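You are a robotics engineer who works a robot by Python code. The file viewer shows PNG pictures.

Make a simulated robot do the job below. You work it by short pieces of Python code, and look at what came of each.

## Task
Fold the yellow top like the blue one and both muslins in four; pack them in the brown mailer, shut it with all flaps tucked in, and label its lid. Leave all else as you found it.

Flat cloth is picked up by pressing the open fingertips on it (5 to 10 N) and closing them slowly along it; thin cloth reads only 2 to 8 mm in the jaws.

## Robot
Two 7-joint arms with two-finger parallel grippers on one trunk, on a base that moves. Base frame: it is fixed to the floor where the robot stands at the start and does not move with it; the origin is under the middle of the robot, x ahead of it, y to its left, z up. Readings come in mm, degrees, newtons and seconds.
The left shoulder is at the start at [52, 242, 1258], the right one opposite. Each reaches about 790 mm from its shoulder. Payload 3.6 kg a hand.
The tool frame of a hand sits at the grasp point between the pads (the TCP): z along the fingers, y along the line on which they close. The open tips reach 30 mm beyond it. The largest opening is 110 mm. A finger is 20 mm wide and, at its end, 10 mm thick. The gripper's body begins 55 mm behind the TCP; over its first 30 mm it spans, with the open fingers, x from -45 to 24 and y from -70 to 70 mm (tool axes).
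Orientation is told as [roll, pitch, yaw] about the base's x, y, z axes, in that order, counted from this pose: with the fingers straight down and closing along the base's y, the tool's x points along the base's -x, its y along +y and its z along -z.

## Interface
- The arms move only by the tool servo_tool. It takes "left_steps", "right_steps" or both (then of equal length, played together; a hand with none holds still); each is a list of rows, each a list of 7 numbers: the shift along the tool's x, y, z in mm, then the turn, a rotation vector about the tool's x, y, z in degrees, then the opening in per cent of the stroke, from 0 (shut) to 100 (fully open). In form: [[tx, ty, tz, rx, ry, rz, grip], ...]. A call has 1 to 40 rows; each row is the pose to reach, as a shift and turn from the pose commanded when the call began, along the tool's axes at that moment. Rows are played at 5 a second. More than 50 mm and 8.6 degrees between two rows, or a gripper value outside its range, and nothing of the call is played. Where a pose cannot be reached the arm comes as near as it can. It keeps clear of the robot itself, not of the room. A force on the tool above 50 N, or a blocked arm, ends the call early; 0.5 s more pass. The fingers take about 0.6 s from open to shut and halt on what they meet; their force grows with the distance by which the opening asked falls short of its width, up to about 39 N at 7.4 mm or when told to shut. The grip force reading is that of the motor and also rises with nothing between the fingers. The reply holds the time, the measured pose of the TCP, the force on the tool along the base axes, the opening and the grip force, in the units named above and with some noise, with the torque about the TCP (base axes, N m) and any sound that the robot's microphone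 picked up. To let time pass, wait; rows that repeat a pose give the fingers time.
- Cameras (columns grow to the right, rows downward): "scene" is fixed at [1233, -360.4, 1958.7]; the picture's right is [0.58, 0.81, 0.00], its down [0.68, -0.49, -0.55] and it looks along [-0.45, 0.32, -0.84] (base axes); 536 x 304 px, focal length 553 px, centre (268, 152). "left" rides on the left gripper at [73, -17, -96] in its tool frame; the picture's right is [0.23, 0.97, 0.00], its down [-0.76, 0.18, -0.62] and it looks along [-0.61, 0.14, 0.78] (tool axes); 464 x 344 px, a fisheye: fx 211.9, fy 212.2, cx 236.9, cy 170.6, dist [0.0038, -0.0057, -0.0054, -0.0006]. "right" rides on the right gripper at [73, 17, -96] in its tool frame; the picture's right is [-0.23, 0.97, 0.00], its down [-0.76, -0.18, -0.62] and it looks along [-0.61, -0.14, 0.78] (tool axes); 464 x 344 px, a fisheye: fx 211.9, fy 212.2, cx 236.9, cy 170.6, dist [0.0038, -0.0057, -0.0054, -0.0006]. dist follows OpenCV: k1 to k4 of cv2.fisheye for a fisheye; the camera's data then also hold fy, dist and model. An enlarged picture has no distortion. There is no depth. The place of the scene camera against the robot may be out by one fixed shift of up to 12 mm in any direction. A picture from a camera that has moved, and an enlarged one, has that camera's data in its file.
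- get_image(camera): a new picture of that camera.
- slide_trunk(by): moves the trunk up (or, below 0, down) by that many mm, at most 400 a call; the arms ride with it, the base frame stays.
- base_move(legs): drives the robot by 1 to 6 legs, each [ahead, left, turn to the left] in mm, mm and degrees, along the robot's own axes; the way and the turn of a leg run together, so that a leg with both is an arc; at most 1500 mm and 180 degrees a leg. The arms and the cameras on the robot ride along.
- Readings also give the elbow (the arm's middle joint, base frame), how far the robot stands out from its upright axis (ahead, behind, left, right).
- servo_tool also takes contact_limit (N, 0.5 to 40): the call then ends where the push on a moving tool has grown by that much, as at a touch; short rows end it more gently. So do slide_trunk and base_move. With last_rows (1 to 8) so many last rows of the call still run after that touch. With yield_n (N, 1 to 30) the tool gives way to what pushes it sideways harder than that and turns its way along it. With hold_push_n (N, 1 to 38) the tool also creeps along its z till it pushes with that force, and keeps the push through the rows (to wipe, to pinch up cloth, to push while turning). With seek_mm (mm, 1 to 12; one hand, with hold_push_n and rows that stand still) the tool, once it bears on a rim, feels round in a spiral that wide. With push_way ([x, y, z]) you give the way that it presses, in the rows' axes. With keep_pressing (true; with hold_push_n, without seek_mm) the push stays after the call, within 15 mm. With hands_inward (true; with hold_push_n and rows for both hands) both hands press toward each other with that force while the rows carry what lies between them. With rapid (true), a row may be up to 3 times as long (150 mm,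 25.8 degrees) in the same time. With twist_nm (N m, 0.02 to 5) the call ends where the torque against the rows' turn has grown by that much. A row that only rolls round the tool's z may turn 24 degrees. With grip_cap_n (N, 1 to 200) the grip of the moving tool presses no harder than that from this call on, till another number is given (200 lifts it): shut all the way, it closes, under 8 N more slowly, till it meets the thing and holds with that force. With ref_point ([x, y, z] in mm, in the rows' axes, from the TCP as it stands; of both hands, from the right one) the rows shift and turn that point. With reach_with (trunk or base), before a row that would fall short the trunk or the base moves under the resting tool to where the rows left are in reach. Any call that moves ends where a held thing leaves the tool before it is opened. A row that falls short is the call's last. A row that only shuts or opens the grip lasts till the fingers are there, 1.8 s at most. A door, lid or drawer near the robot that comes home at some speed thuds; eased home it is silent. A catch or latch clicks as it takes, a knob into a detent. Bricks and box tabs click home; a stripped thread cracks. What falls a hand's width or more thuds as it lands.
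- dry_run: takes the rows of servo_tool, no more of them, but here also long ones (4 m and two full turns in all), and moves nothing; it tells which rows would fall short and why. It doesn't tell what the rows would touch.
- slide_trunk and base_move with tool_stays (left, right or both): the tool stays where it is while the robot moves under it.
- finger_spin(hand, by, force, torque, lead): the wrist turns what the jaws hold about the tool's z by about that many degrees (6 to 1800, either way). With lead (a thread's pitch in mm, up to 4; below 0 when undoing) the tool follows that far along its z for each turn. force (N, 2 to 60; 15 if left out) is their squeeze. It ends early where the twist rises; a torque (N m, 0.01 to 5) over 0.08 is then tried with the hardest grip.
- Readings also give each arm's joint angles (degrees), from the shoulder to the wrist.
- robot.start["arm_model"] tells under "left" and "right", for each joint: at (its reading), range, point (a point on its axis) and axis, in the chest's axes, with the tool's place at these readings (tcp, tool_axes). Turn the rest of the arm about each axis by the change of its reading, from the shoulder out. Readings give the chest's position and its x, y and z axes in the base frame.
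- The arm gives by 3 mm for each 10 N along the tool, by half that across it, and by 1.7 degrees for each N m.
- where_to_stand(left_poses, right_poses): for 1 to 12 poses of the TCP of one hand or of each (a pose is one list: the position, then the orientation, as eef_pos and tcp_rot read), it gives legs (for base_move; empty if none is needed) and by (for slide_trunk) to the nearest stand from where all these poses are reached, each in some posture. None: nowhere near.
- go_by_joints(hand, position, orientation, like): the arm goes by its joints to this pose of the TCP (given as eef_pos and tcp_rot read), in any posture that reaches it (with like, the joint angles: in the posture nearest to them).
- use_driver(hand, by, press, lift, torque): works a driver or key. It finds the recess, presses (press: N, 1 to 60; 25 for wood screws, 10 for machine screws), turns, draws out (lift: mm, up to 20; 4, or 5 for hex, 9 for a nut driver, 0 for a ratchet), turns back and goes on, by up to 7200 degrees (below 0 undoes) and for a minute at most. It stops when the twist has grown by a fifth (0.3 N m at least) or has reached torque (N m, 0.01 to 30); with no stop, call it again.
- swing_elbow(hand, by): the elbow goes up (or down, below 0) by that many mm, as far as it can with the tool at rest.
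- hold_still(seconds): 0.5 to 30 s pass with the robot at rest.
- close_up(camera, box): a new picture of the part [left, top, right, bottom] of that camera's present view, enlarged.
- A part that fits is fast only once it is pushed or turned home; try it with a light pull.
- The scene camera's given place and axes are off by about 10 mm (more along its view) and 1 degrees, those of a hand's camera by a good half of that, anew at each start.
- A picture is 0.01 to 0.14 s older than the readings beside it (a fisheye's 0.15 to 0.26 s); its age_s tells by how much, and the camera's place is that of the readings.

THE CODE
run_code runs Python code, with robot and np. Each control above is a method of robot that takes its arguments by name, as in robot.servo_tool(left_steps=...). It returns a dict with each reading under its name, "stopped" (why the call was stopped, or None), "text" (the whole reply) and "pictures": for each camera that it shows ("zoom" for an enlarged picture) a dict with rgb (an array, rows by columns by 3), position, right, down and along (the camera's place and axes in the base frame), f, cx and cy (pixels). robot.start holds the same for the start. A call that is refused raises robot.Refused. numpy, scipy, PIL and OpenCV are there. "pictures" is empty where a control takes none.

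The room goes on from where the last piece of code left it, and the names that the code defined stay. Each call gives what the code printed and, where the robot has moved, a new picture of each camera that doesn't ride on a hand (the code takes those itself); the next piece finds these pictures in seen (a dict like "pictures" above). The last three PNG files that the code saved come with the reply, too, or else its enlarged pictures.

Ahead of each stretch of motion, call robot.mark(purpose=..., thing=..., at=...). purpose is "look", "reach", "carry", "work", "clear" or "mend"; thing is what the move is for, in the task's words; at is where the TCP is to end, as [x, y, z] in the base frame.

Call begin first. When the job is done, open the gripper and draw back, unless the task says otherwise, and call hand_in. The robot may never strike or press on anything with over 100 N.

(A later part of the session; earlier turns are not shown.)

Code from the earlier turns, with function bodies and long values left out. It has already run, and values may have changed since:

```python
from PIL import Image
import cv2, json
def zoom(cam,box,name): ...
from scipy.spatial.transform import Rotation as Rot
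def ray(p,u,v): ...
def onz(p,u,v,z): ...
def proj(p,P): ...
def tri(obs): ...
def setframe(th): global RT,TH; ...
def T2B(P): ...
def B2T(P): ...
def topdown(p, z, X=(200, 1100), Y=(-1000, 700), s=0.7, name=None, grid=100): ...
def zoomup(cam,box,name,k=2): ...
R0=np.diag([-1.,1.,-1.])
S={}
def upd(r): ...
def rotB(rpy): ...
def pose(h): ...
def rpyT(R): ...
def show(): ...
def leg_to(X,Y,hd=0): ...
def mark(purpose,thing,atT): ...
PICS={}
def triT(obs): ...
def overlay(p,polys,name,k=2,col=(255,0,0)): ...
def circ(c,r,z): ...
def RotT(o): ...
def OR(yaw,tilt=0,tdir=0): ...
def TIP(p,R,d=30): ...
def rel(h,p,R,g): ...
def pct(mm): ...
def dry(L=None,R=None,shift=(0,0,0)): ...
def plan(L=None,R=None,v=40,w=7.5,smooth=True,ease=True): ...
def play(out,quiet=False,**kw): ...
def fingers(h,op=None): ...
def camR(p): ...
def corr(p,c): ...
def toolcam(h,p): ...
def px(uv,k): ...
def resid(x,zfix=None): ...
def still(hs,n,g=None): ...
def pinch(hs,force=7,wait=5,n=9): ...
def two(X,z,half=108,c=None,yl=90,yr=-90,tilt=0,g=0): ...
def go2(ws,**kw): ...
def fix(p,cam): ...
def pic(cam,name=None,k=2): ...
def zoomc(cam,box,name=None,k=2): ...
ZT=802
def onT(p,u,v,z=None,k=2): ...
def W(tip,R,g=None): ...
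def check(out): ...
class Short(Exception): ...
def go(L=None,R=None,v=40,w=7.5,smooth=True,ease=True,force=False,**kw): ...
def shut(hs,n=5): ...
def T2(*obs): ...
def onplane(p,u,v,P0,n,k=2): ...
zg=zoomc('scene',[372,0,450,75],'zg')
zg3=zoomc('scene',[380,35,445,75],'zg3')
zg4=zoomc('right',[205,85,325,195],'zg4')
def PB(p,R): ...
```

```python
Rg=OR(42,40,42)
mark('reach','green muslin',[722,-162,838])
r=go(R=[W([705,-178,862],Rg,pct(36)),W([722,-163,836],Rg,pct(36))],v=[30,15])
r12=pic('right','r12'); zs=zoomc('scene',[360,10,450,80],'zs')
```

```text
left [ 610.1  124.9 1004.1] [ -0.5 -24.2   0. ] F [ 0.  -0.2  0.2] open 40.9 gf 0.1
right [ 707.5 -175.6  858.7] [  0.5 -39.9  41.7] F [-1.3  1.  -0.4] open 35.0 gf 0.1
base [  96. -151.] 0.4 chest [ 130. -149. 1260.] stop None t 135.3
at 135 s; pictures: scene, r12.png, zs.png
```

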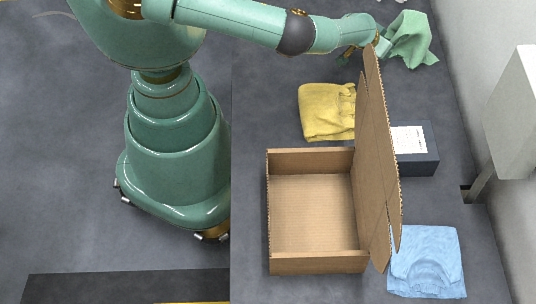

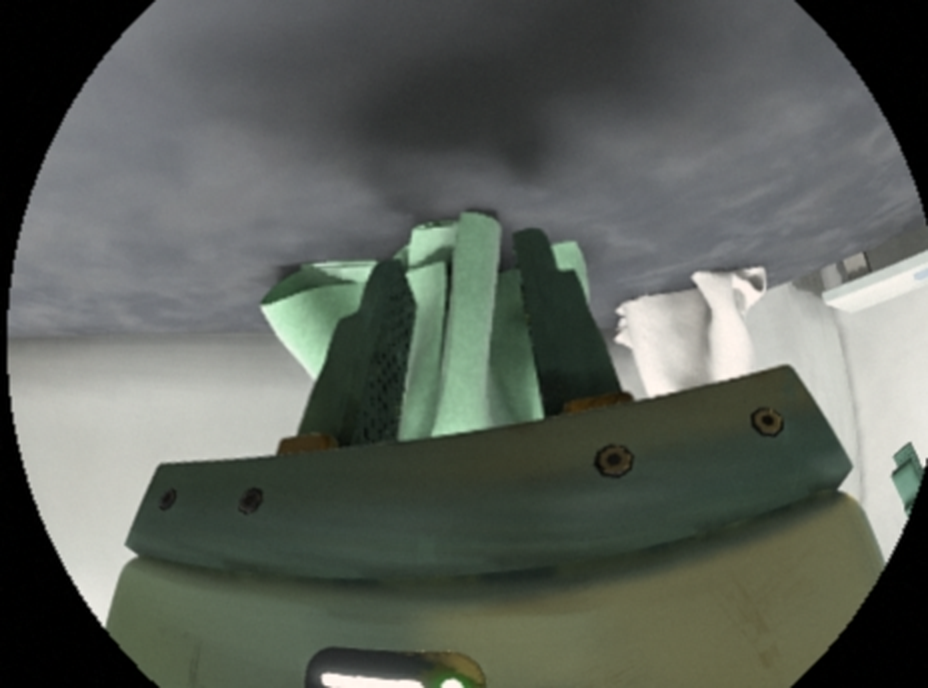

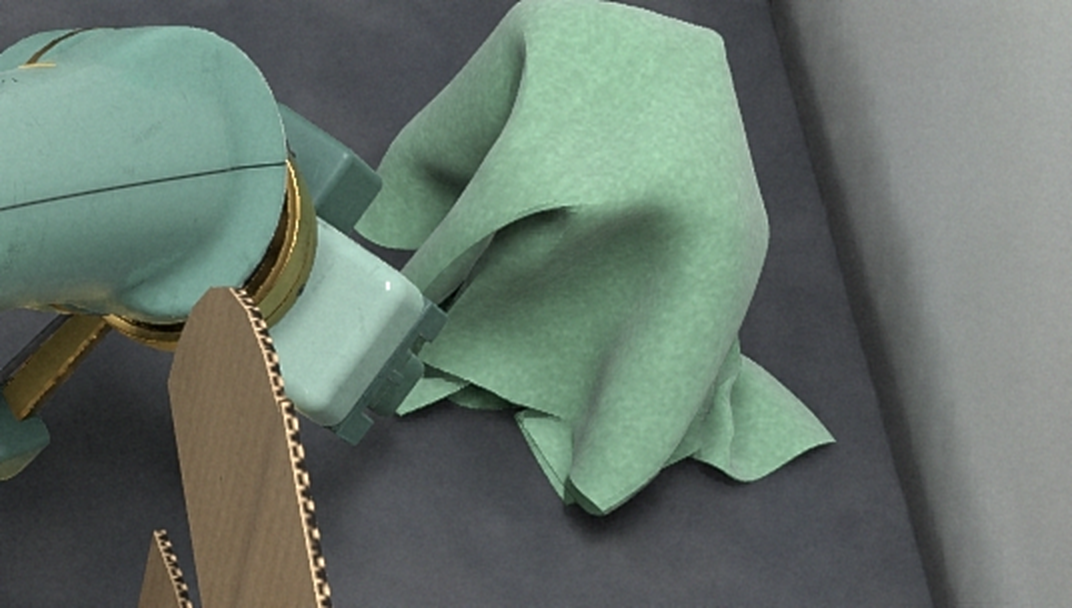

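```python
r=go(R=[W([726,-153,828],Rg,pct(28)),W([735,-143,818],Rg,pct(28))],v=10)
r13=pic('right','r13')
r=shut(['right'],4)
r14=pic('right','r14')
```

```text
left [ 610.2  125.  1004. ] [ -0.5 -24.2   0. ] F [ 0.2 -0.1  0.1] open 40.9 gf 0.2
right [ 720.8 -155.7  841.4] [ -0.3 -39.9  42.2] F [-0.4  0.3  0.1] open 28.0 gf 0.1
base [  96. -151.] 0.4 chest [ 130. -149. 1260.] stop None t 136.4
left [ 610.2  125.1 1004. ] [ -0.5 -24.2   0. ] F [ 0.1 -0.1  0.1] open 40.9 gf 0.1
right [ 720.7 -155.7  841.3] [ -0.2 -39.8  42.1] F [-1.2  0.7 -0.3] open 1.7 gf 39.3
base [  96. -151.] 0.4 chest [ 130. -149. 1260.] stop None t 143.0
at 143 s; pictures: scene, r13.png, r14.png
```

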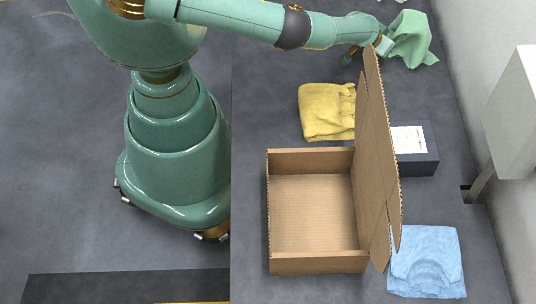

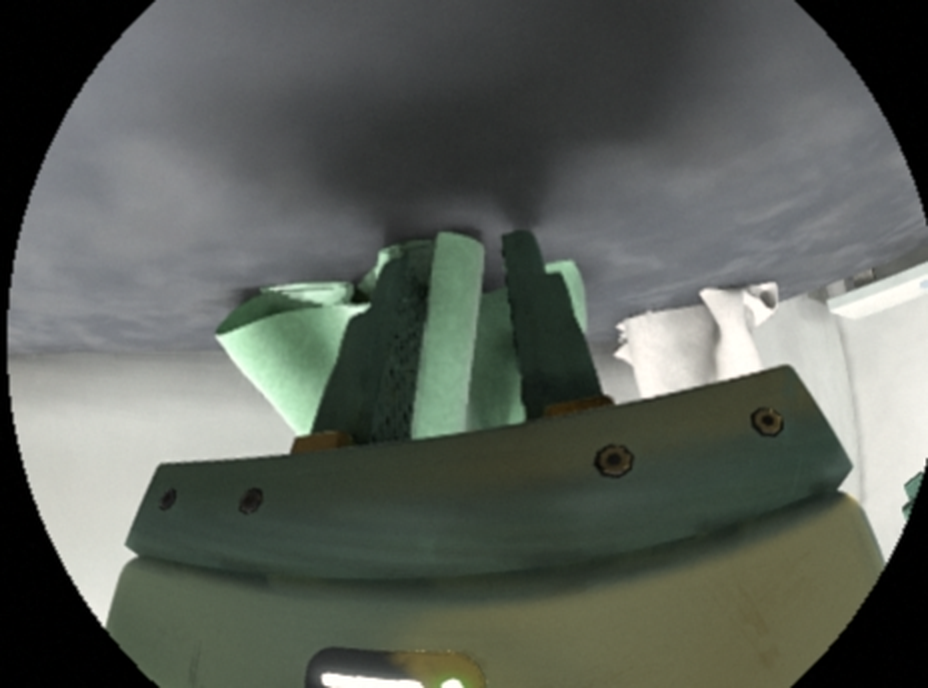

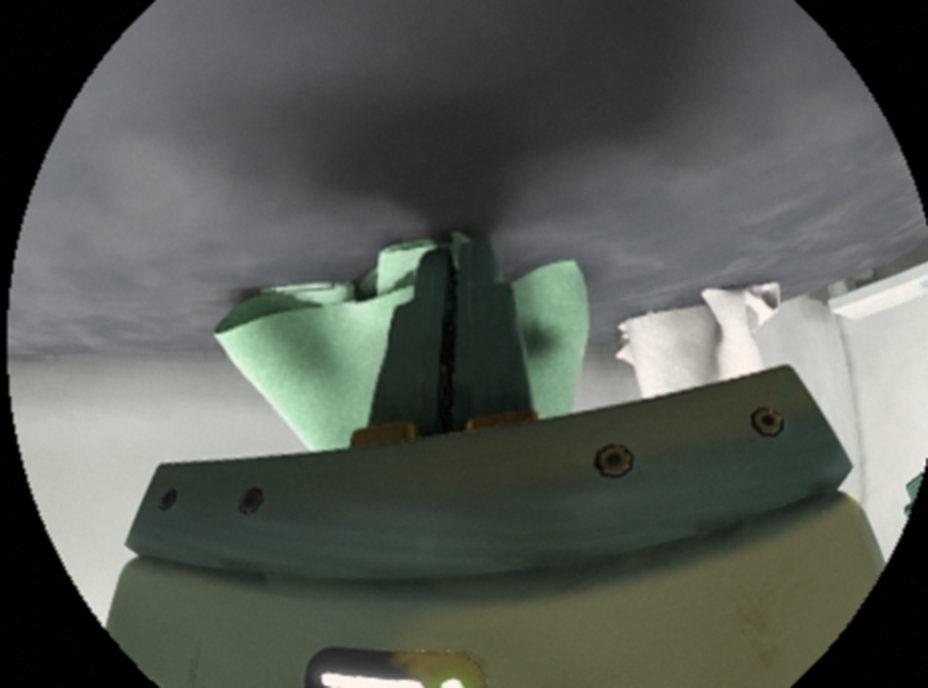

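```python
mark('work','green muslin',[520,-190,1240])
Rw=[([690,-165,960],OR(40,36,42),0),([600,-180,1130],OR(30,25,42),0),([520,-190,1240],OR(20,20,42),0)]
Lw=[([570,115,1005],OR(0,22,-35),pct(40)),([500,100,1010],OR(0,40,-80),pct(40)),([450,80,1015],OR(0,55,-90),pct(40))]
r=go(Lw,Rw,v=30)
l12=pic('left','l12'); zs=zoomc('scene',[230,0,420,110],'zs'); r12=pic('right','r12')
```

```text
DRY: left hand would fall short: row 14, 15, 16, 17 (row 14: joint 7 at its end (1 is at the shoulder); short by 8.0 mm and 3.0 degrees; another posture of the arm reaches the last pose; with reach_with the robot looks for a place from which the rows are in reach)
Traceback (most recent call last):
  File "code63", line 5, in <module>
    r=go(Lw,Rw,v=30)
  File "code31", line 12, in go
    if not force and not check(out): raise Short()
                                     ^^^^^^^^^^^^^
Short
at 143 s; pictures: scene
```

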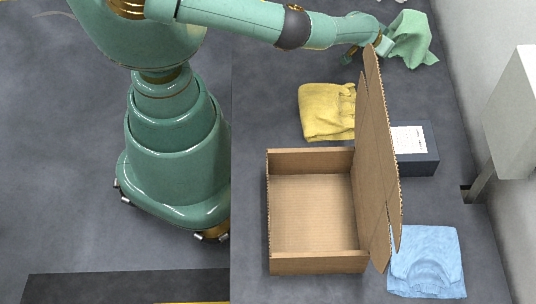

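```python
Lw=[([570,115,1005],OR(3,22,-30),pct(40)),([500,100,1010],OR(8,38,-65),pct(40)),([450,80,1015],OR(10,50,-75),pct(40))]
r=go(Lw,Rw,v=30)
l12=pic('left','l12'); zs=zoomc('scene',[230,0,420,110],'zs'); r12=pic('right','r12')
```

```text
left [ 449.5   80.2 1015.6] [-49.7  -4.1  11.8] F [ 0.6 -0.5  0. ] open 40.9 gf 0.0
right [ 518.4 -191.6 1239.6] [  7.6 -18.6  18.9] F [-0.6  0.3  0. ] open 1.7 gf 38.7
base [  96. -151.] 0.4 chest [ 130. -149. 1260.] stop None t 146.9
at 149 s; pictures: scene, l12.png, zs.png, r12.png
```

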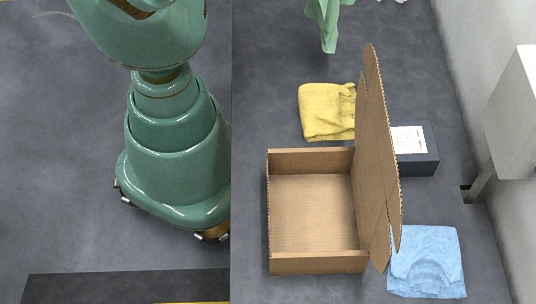

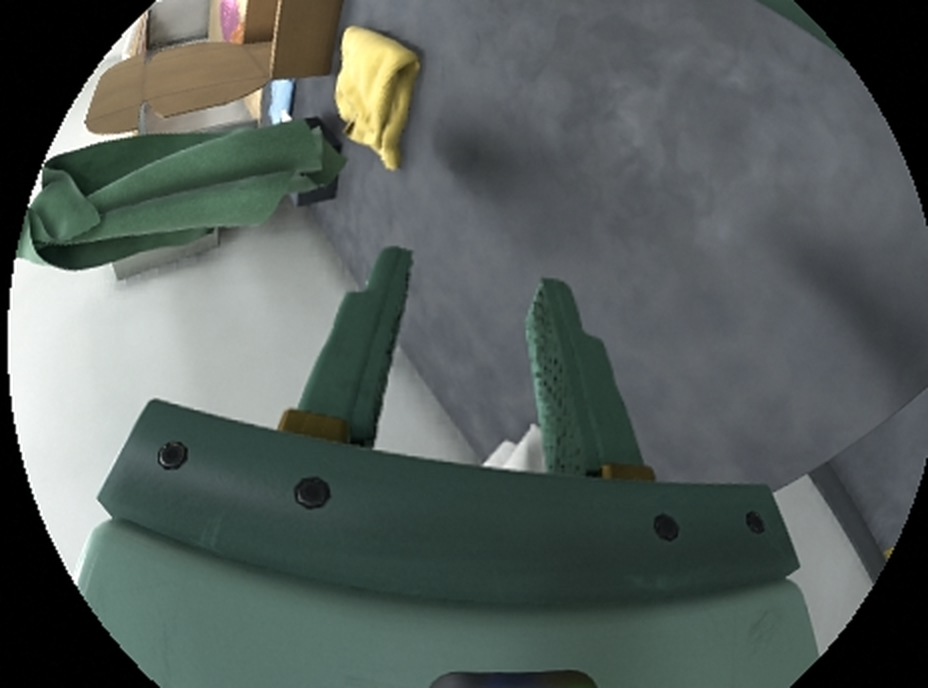

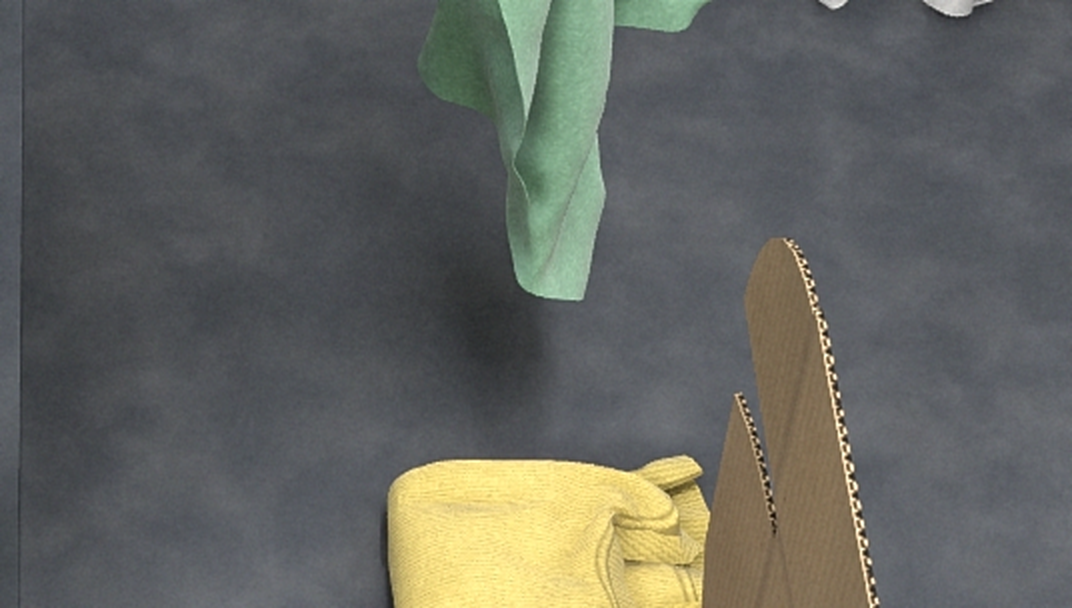

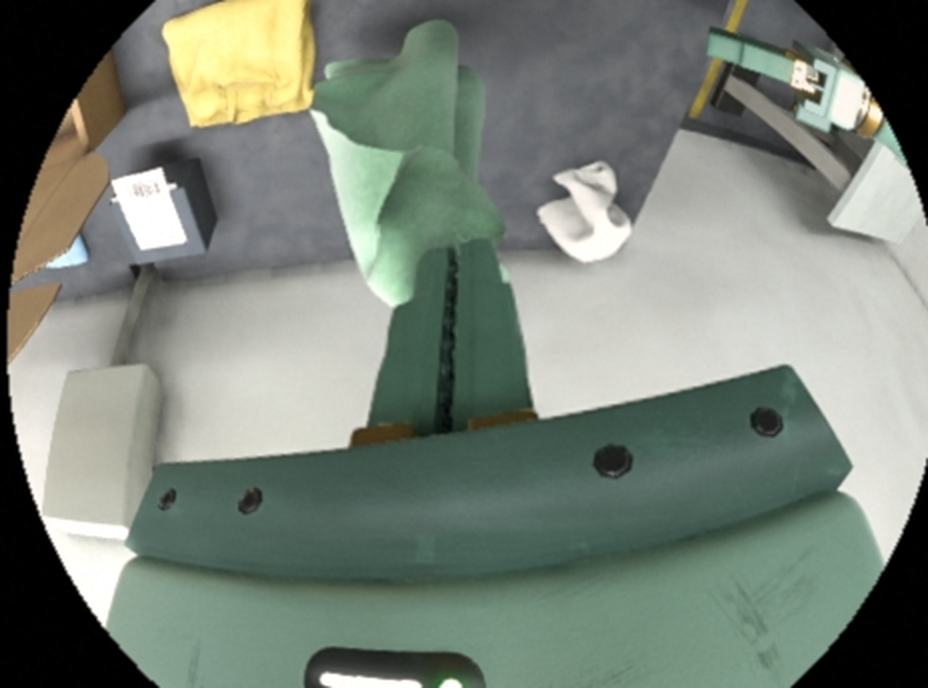

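```python
def upright(p,target,half,name=None,size=(900,900)):
    "re-project picture p as an upright pinhole view on target (table frame); half = half-height in mm at the target"
    o=np.array(p['position']); a=T2B(target)-o; dist=np.linalg.norm(a); a/=dist
    up=np.array([0,0,1.]) if abs(a[2])<0.95 else RT[:,0]
    rr=np.cross(a,up); rr/=np.linalg.norm(rr); dd=np.cross(a,rr)
    Wd,Hh=size; f=Hh/2/half*dist
    u,v=np.meshgrid(np.arange(Wd),np.arange(Hh))
    D=a+((u-Wd/2)/f)[...,None]*rr+((v-Hh/2)/f)[...,None]*dd
    uv=proj(p,o+D*100).astype(np.float32)
    im=cv2.remap(p['rgb'],uv[...,0],uv[...,1],cv2.INTER_CUBIC)
    q=dict(rgb=im,position=o,right=rr,down=dd,along=a,f=f,cx=Wd/2,cy=Hh/2)
    if name: Image.fromarray(im).save(name+'.png'); PICS[name]=q
    return q
def look(cam,target,half,name,size=(900,900),gain=1.0):
    "enlarged upright view of a place, from a camera that stays where it is"
    p=pic(cam); o=B2T(p['position']); t=np.array(target,float); a=t-o; dist=np.linalg.norm(a)
    c=proj(p,T2B(t)); rad=np.arctan(half/dist)*p['f']*1.05
    Hh,Wd=p['rgb'].shape[:2]
    box=[max(0,c[0]-rad),max(0,c[1]-rad),min(Wd,c[0]+rad),min(Hh,c[1]+rad)]
    z=zoomc(cam,box)
    q=upright(z,target,half,None,size); q0=upright(p,target,half,None,size)
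    m=(q['rgb'].sum(-1)==0); q['rgb'][m]=q0['rgb'][m]
    if gain!=1: q['rgb']=np.clip(q['rgb']*gain,0,255).astype(np.uint8)
    Image.fromarray(q['rgb']).save(name+'.png'); PICS[name]=q
    return q
v1=look('left',[525,-185,1020],200,'v1',gain=1.4); v2=look('left',[525,-185,900],70,'v2',gain=1.4); v3=look('scene',[525,-185,900],90,'v3')
```

```text
at 149 s; pictures: v1.png, v2.png, v3.png
```

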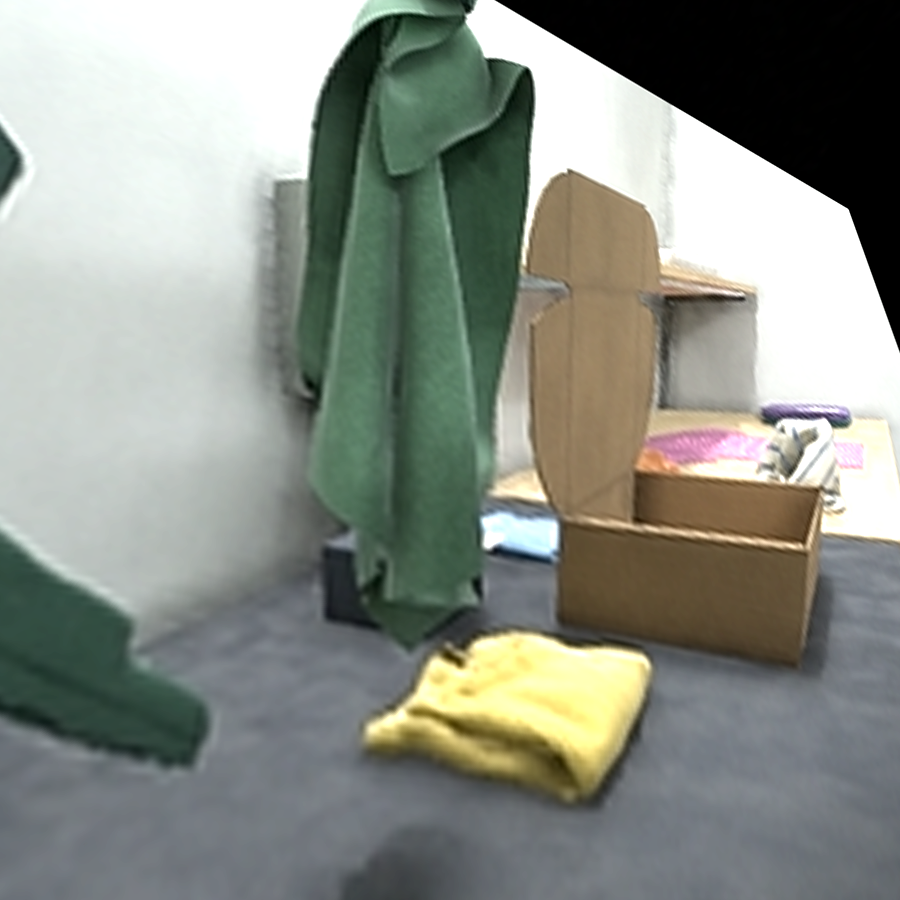

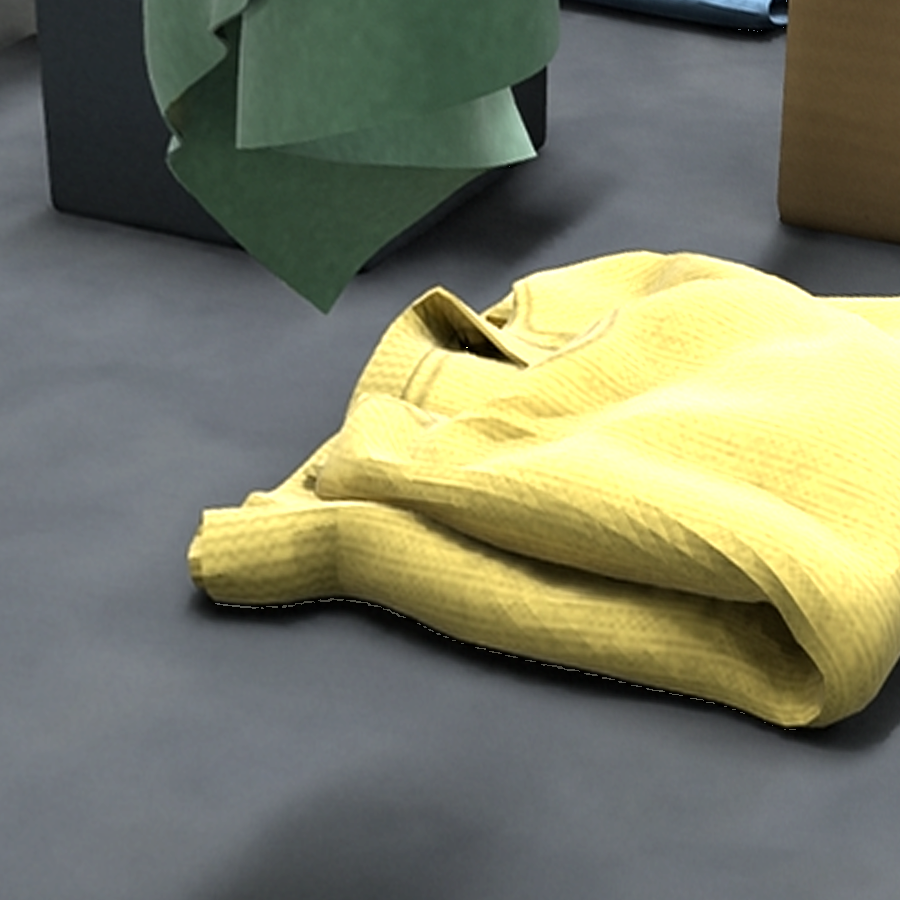

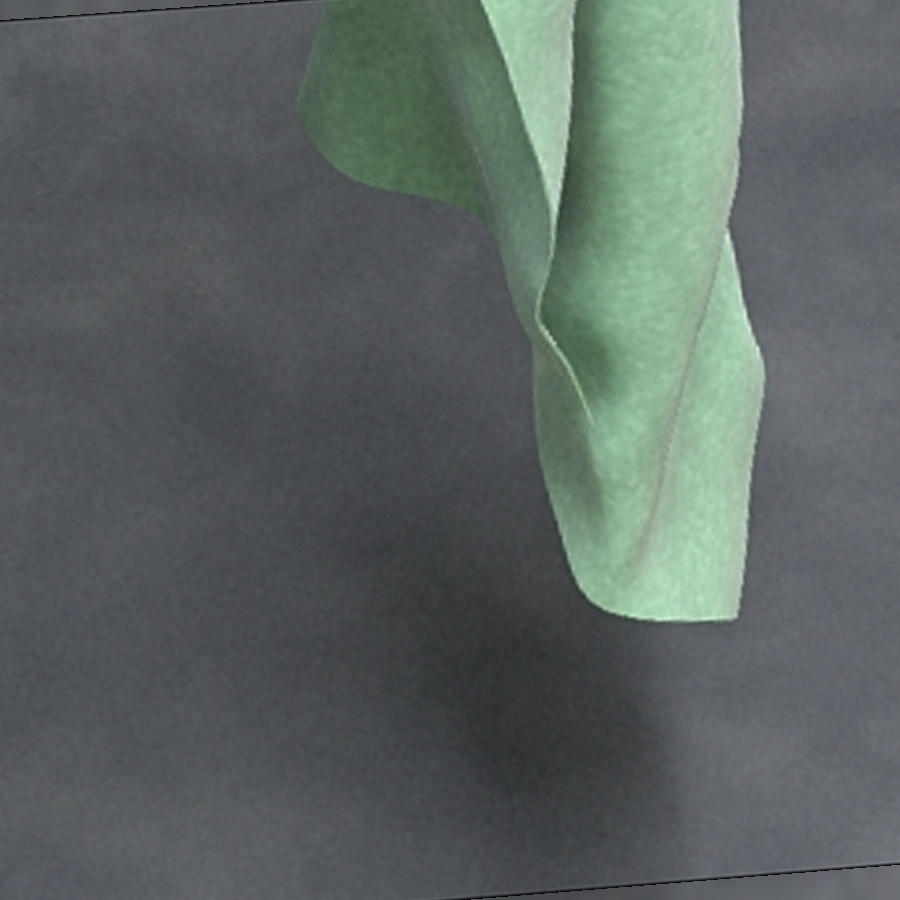

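```python
print('lowest',T2((v2,327,314,1),(v3,738,617,1)))
print('2nd',T2((v2,536,156,1),(v3,592,422,1)),T2((v2,536,156,1),(v3,540,318,1)))
v4=look('left',[525,-185,1150],90,'v4',gain=1.4); v5=look('right',[520,-185,1120],110,'v5',gain=0.9); v6=look('left',[525,-185,1000],100,'v6',gain=1.4)
```

```text
lowest (array([ 575.8, -232.4,  893.9]), array([0.4, 0.4]))
2nd (array([ 539.6, -224. ,  937.5]), array([9.6, 9.6])) (array([ 531. , -203.9,  946.2]), array([10.8, 10.8]))
at 149 s; pictures: v4.png, v5.png, v6.png
```

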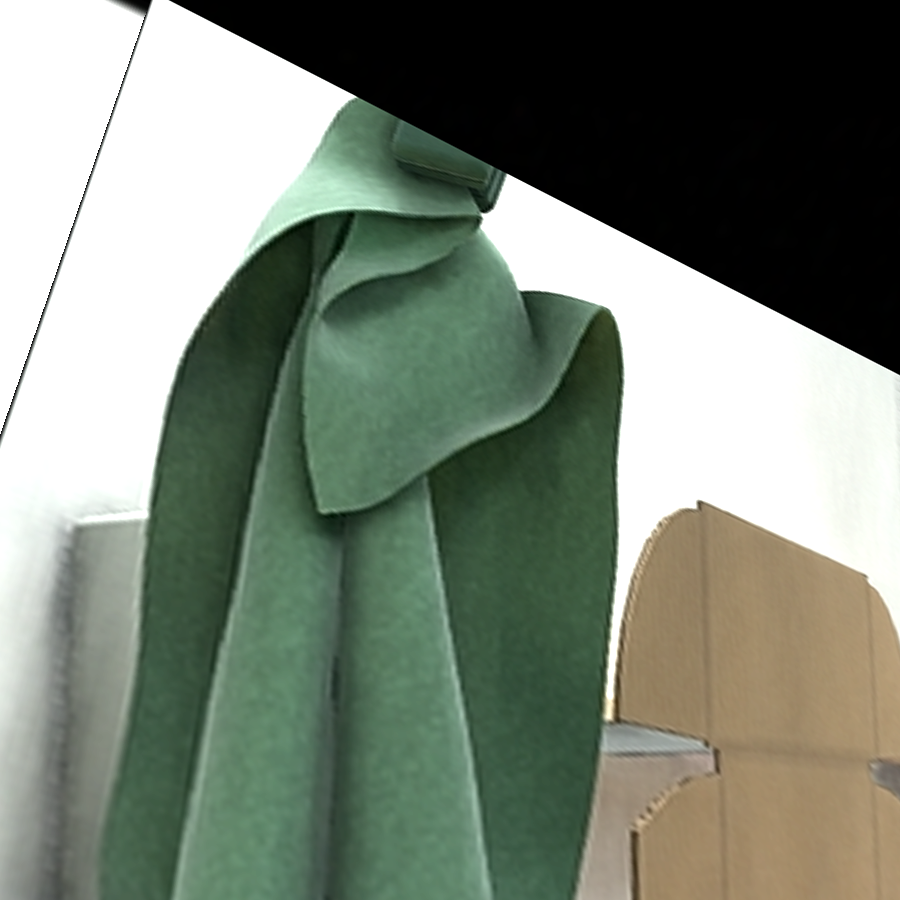

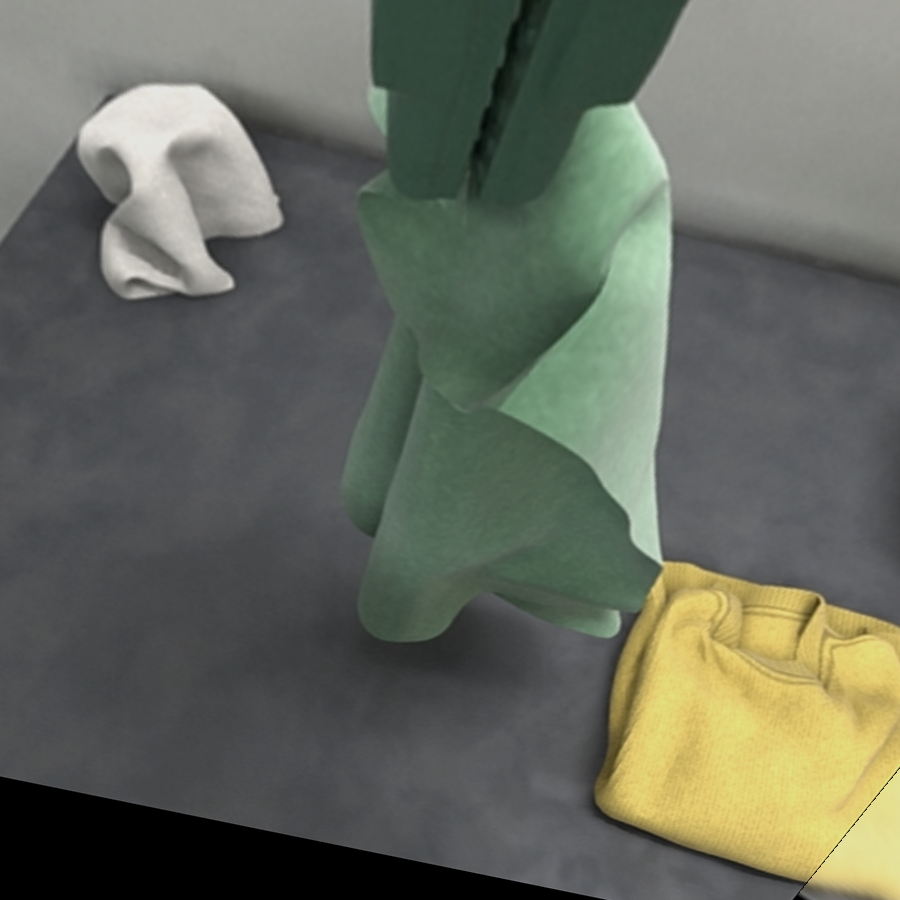

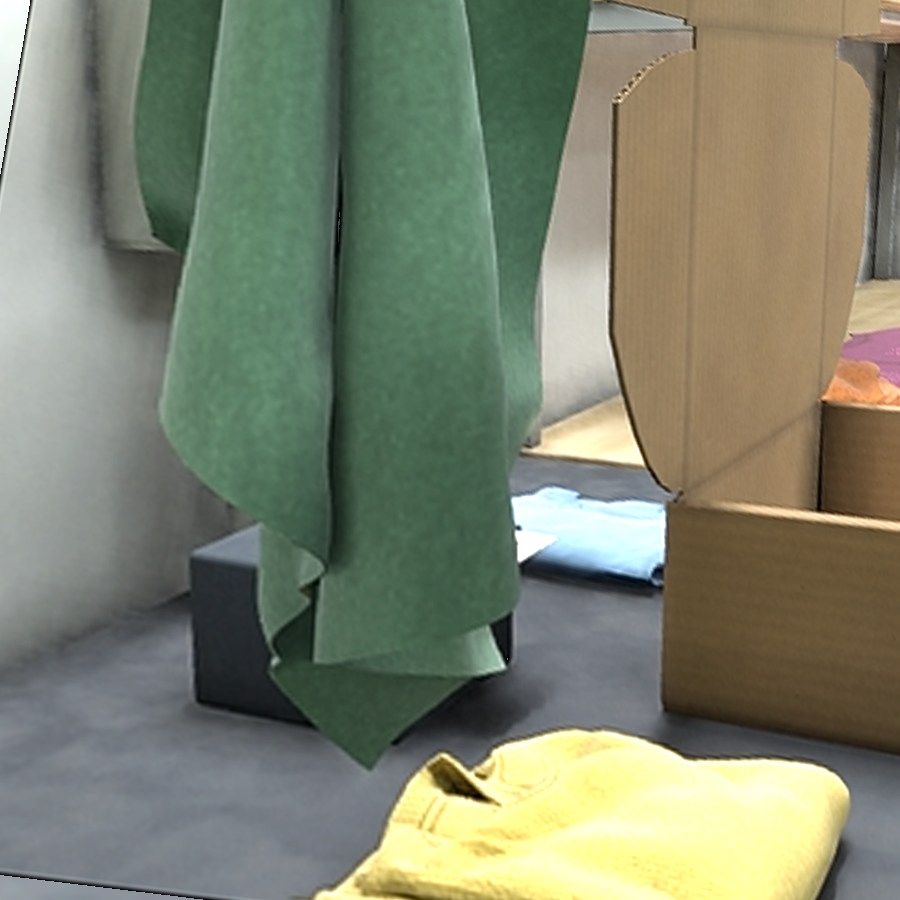

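```python
mark('work','green muslin',[500,-190,880])
Rw=[([505,20,1225],OR(15,12,42),0),([500,130,1165],OR(10,8,60),0),([500,70,1090],OR(10,8,90),0),([500,-90,955],OR(10,12,90),0),([500,-195,880],OR(10,18,90),0)]
Lw=[([450,260,1010],OR(8,25,-75),pct(36)),([450,330,990],OR(5,12,-75),pct(34)),([460,320,980],OR(5,8,-75),pct(34)),([490,260,970],OR(5,5,-75),pct(32)),([510,190,965],OR(5,0,-75),pct(32))]
r=go(Lw,Rw,v=[35,30,22,22,22])
l12=pic('left','l12'); zs=zoomc('scene',[230,0,420,110],'zs'); r12=pic('right','r12')
```

```text
DRY: left hand would fall short: row 4, 5, 6, 7, 8, 9, 10, 11, 12, 13, 14, 15, 16, 17, 18 (row 4: joint 3, 7 at its end (1 is at the shoulder); short by 12.0 mm and 1.0 degrees; another posture of the arm reaches the last pose; with reach_with the robot looks for a place from which the rows are in reach)
right hand would fall short: row 8, 9, 10, 11, 12, 13, 14, 15 (row 8: joint 2 at its end (1 is at the shoulder); short by 5.0 mm and 0.0 degrees; another posture of the arm reaches the last pose; with reach_with the robot looks for a place from which the rows are in reach)
Traceback (most recent call last):
  File "code67", line 5, in <module>
    r=go(Lw,Rw,v=[35,30,22,22,22])
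  File "code31", line 12, in go
    if not force and not check(out): raise Short()
                                     ^^^^^^^^^^^^^
Short
at 149 s; pictures: scene
```

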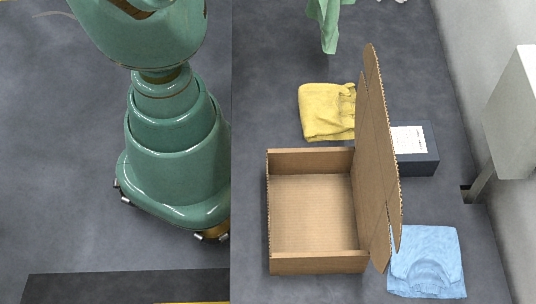

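```python
mark('carry','green muslin',[518,-50,1240])
r=upd(robot.base_move(legs=[leg_to(96,-10)])); show()
print(S['left_joint angles'],B2T(S['left_elbow']),S['right_joint angles'],B2T(S['right_elbow']))
Rw=[([505,60,1215],OR(15,14,42),0),([500,135,1160],OR(10,14,70),0),([500,70,1090],OR(10,14,90),0),([500,-90,955],OR(10,14,90),0),([500,-195,880],OR(10,18,90),0)]
Lw=[([480,300,1010],OR(20,30,-55),pct(36)),([490,345,990],OR(20,18,-40),pct(34)),([495,330,980],OR(15,10,-40),pct(34)),([500,265,970],OR(10,5,-40),pct(32)),([510,190,965],OR(5,0,-40),pct(32))]
print(check(plan(Lw,Rw,v=[35,30,22,22,22])))
```

```text
left [ 450.8  218.6 1015.2] [-49.7  -4.1  11.4] F [ 0.3 -0.8 -0.2] open 40.9 gf 0.1
right [ 517.9  -53.4 1239.5] [  7.9 -18.7  18.5] F [-0.2  0.2  0.4] open 1.7 gf 39.5
base [96. -8.] -0.1 chest [ 130.   -8. 1260.] stop None t 151.4
[77.4, 83.6, -97.2, 128.2, -76.0, 37.7, -160.0] [ 209.58495278  540.50435481 1236.2       ] [136.0, 27.5, -106.7, 111.0, -88.9, 77.2, -142.7] [ 372.46327393 -369.972593   1442.1       ]
True
at 152 s; pictures: scene
```

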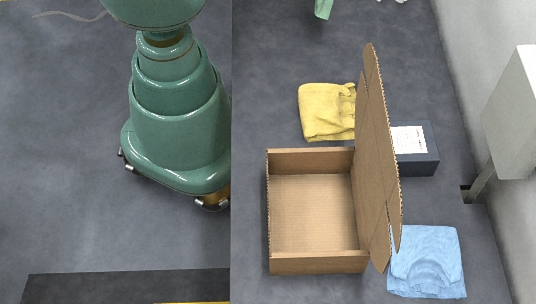

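```python
mark('work','green muslin',[500,-195,880])
r=go(Lw,Rw,v=[35,30,22,22,22])
l12=pic('left','l12'); zs=zoomc('scene',[230,0,420,110],'zs'); r12=pic('right','r12')
```

```text
left [510.1 190.1 965. ] [-0.  -0.1  5.1] F [-0.1  0.   0.2] open 31.9 gf 0.0
right [ 500.  -195.1  879.6] [17.6 -2.9  9.6] F [-0.7  0.4  0.1] open 1.7 gf 39.1
base [96. -8.] -0.1 chest [ 130.   -8. 1260.] stop None t 158.6
at 159 s; pictures: scene, l12.png, zs.png, r12.png
```

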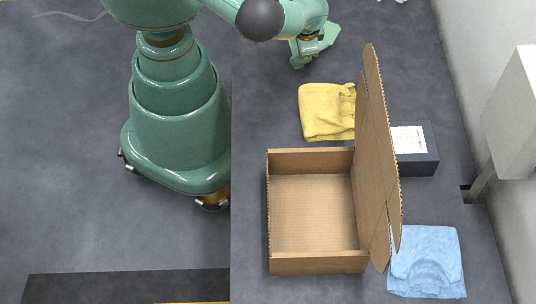

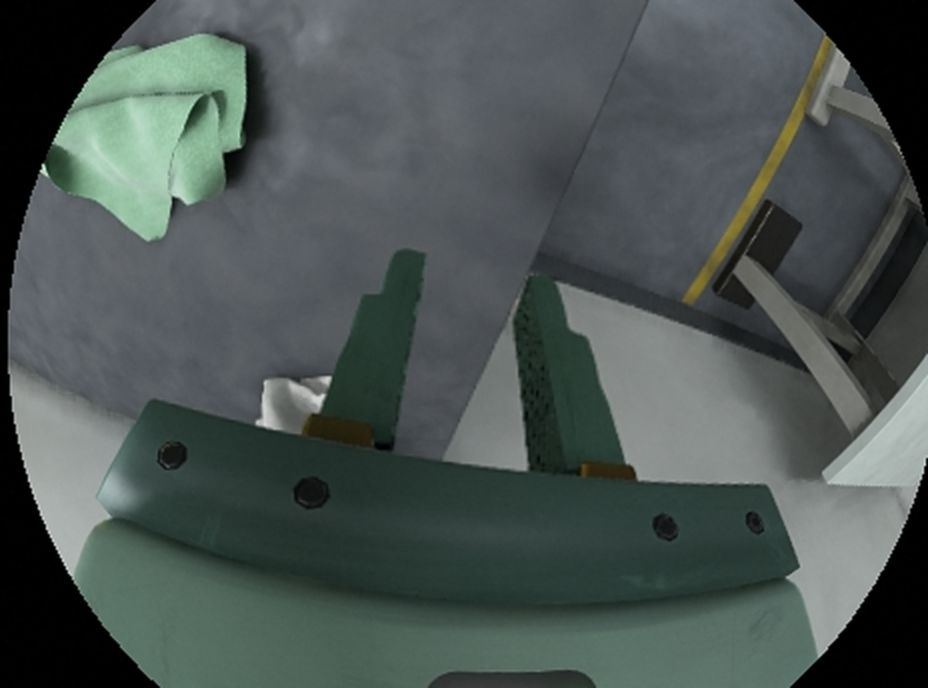

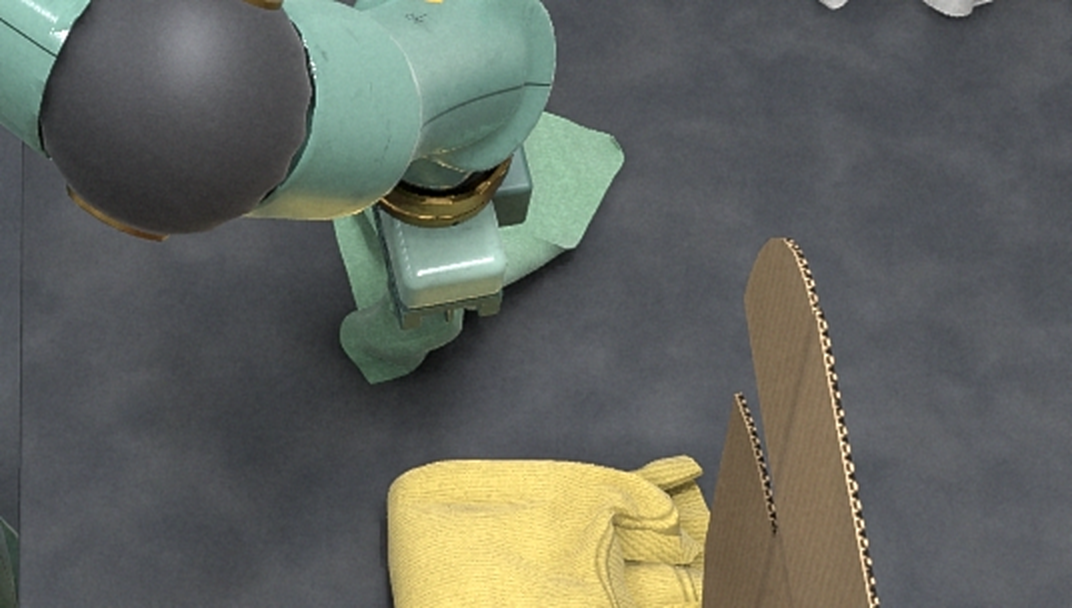

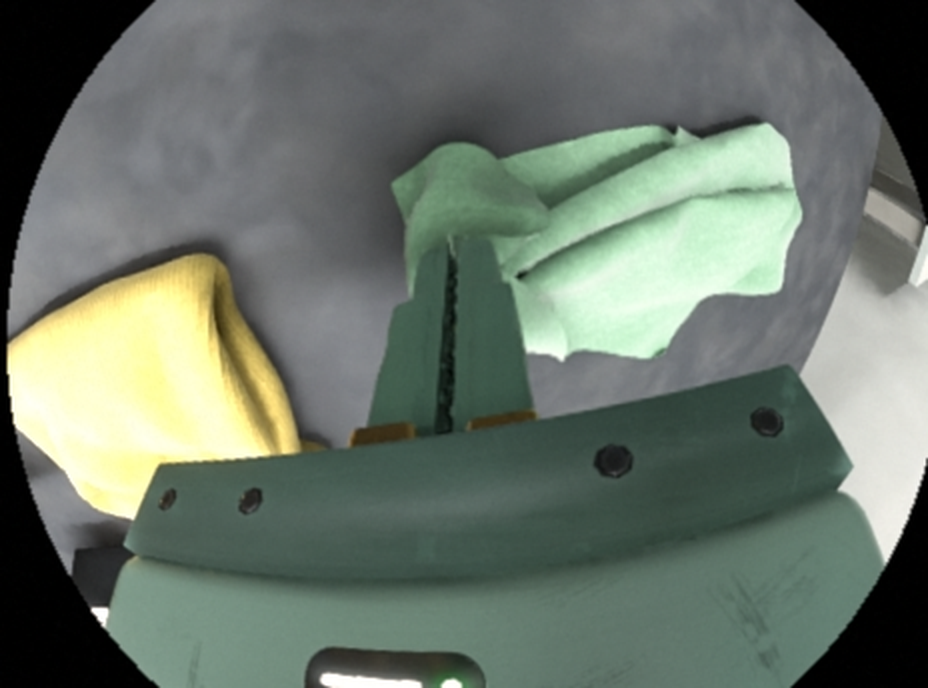

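```python
v1=look('left',[540,0,810],110,'v1'); v2=look('right',[530,-70,810],150,'v2',gain=0.85); v3=look('scene',[560,-100,810],110,'v3')
```

```text
at 159 s; pictures: v1.png, v2.png, v3.png
```

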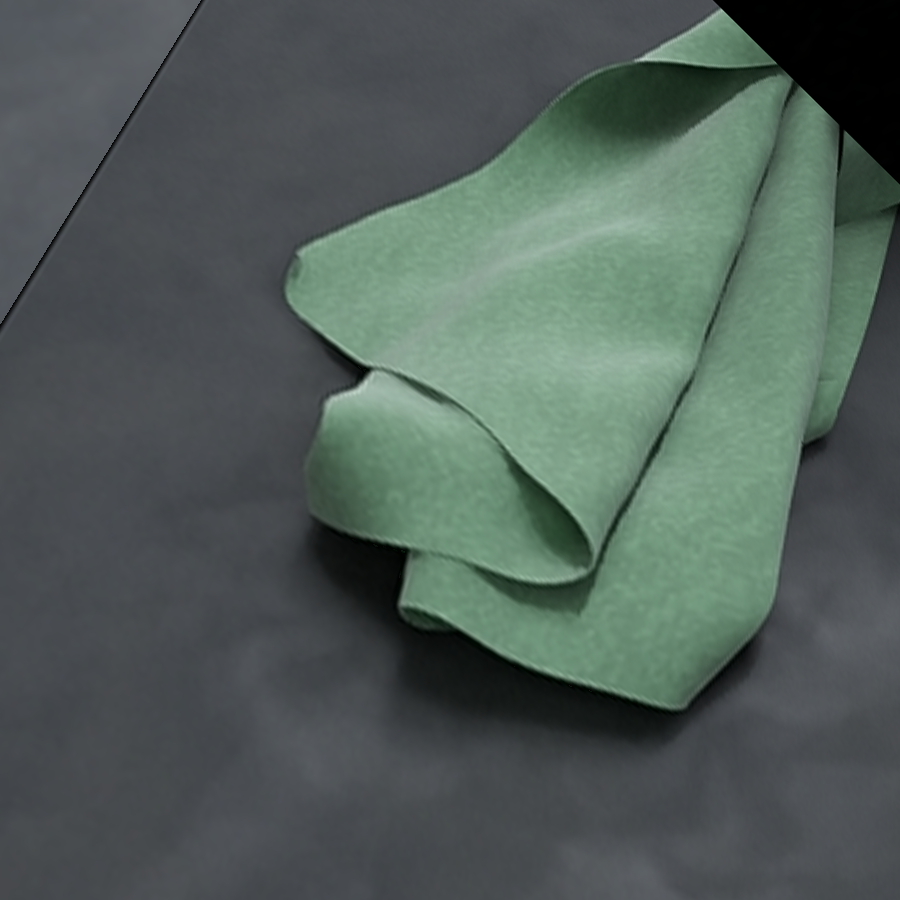

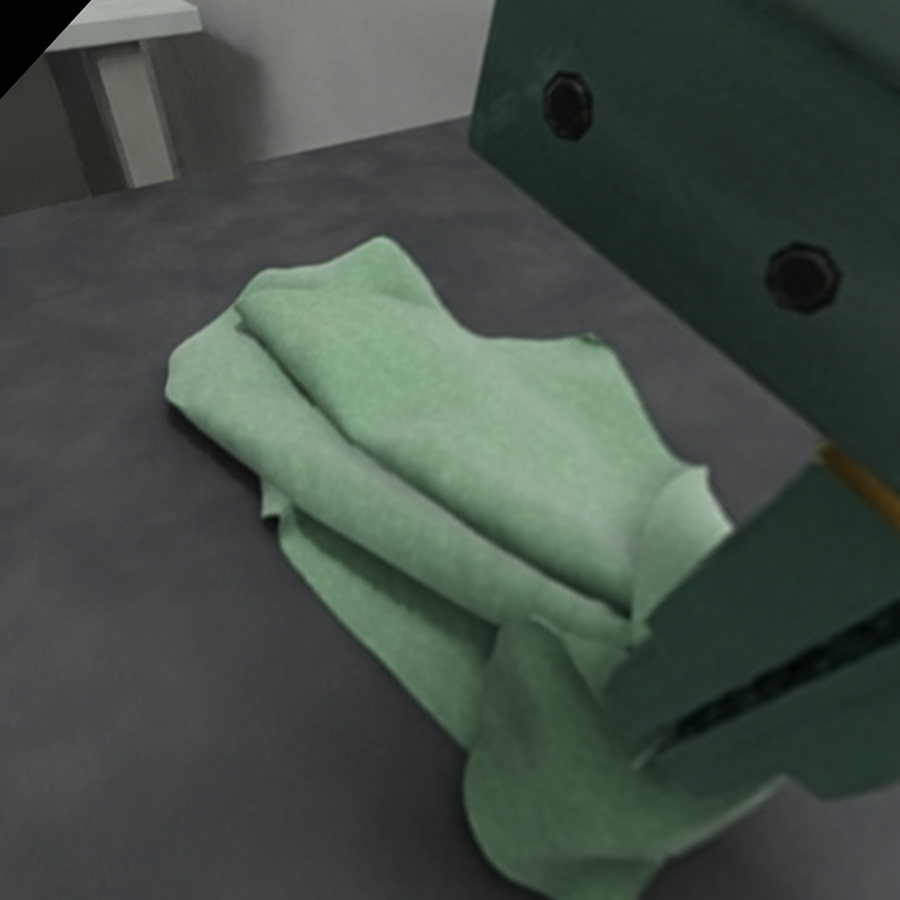

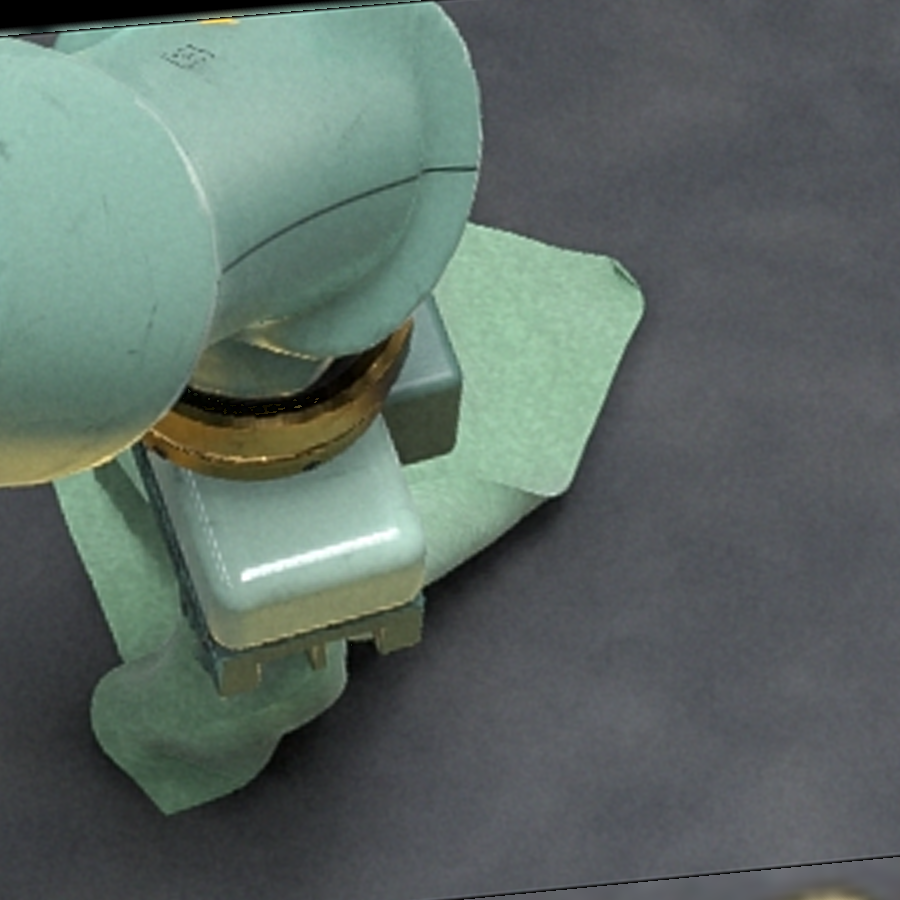

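```python
print('A',T2((v3,168,812,1),(r12,391,185,2)))
print('B',T2((v3,630,272,1),(v1,292,268,1)),onT(v1,292,268,805,1),onT(v3,630,272,805,1))
topdown(v1,805,X=(420,680),Y=(-180,120),s=3,name='td_l',grid=50);
```

```text
A (array([ 480. , -200.4,  803.5]), array([1.8, 1.8]))
B (array([615.1, -38.3, 804. ]), array([0.1, 0.1])) [614.2 -37.4 805. ] [615.  -39.3 805. ]
at 159 s; pictures: td_l.png
```

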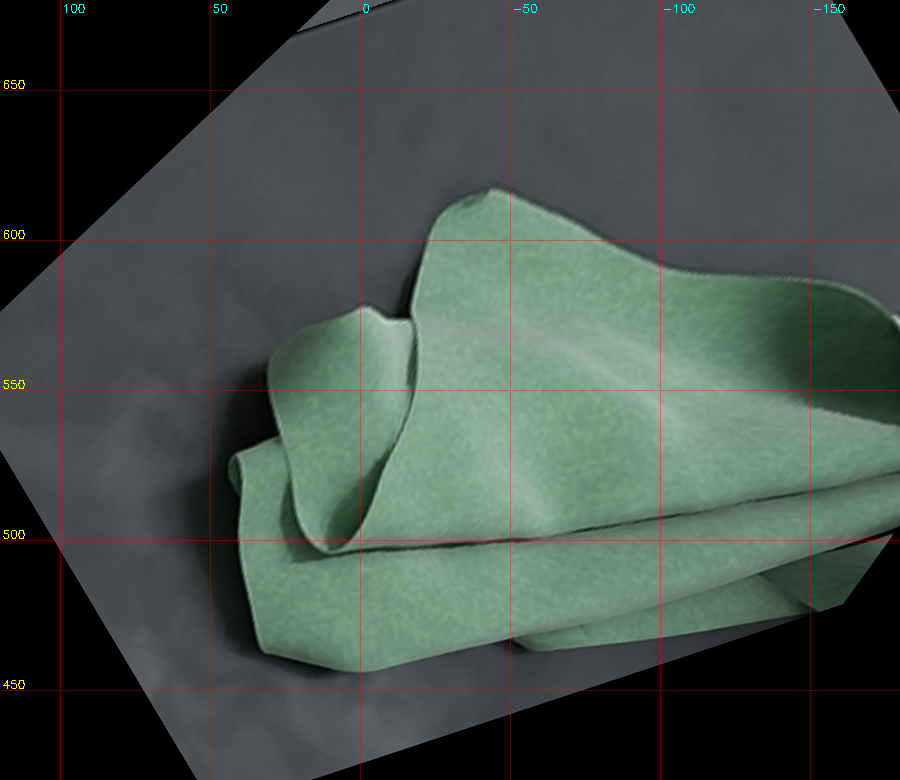

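```python
mark('reach','green muslin',[604,-42,870])
Rw=[([512,-182,852],OR(10,14,90),0),([514,-180,850],OR(10,14,90),pct(30)),([505,-195,905],OR(-5,8,90),pct(30)),([485,-225,925],OR(-45),pct(26))]
Lw=[([540,130,950],OR(22),pct(30)),([555,95,940],OR(30),pct(30)),([590,10,915],OR(50),pct(26)),([604,-38,885],OR(64),pct(26))]
r=go(Lw,Rw,v=[30,20,30,30])
l12=pic('left'); r12=pic('right','r12')
topdown(l12,804,X=(500,700),Y=(-150,80),s=3.5,name='td_l',grid=50);topdown(r12,804,X=(400,620),Y=(-290,-60),s=3.5,name='td_r',grid=50);
```

```text
left [603.1 -38.5 885.1] [ 0.   0.  63.8] F [-0.2 -0.2  0.2] open 26.0 gf 0.1
right [ 484.4 -225.3  924.7] [  0.5   0.1 -45.1] F [-0.1 -0.6  0. ] open 26.6 gf 0.1
base [96. -8.] -0.1 chest [ 130.   -8. 1260.] stop None t 161.7
at 162 s; pictures: scene, r12.png, td_l.png, td_r.png
```

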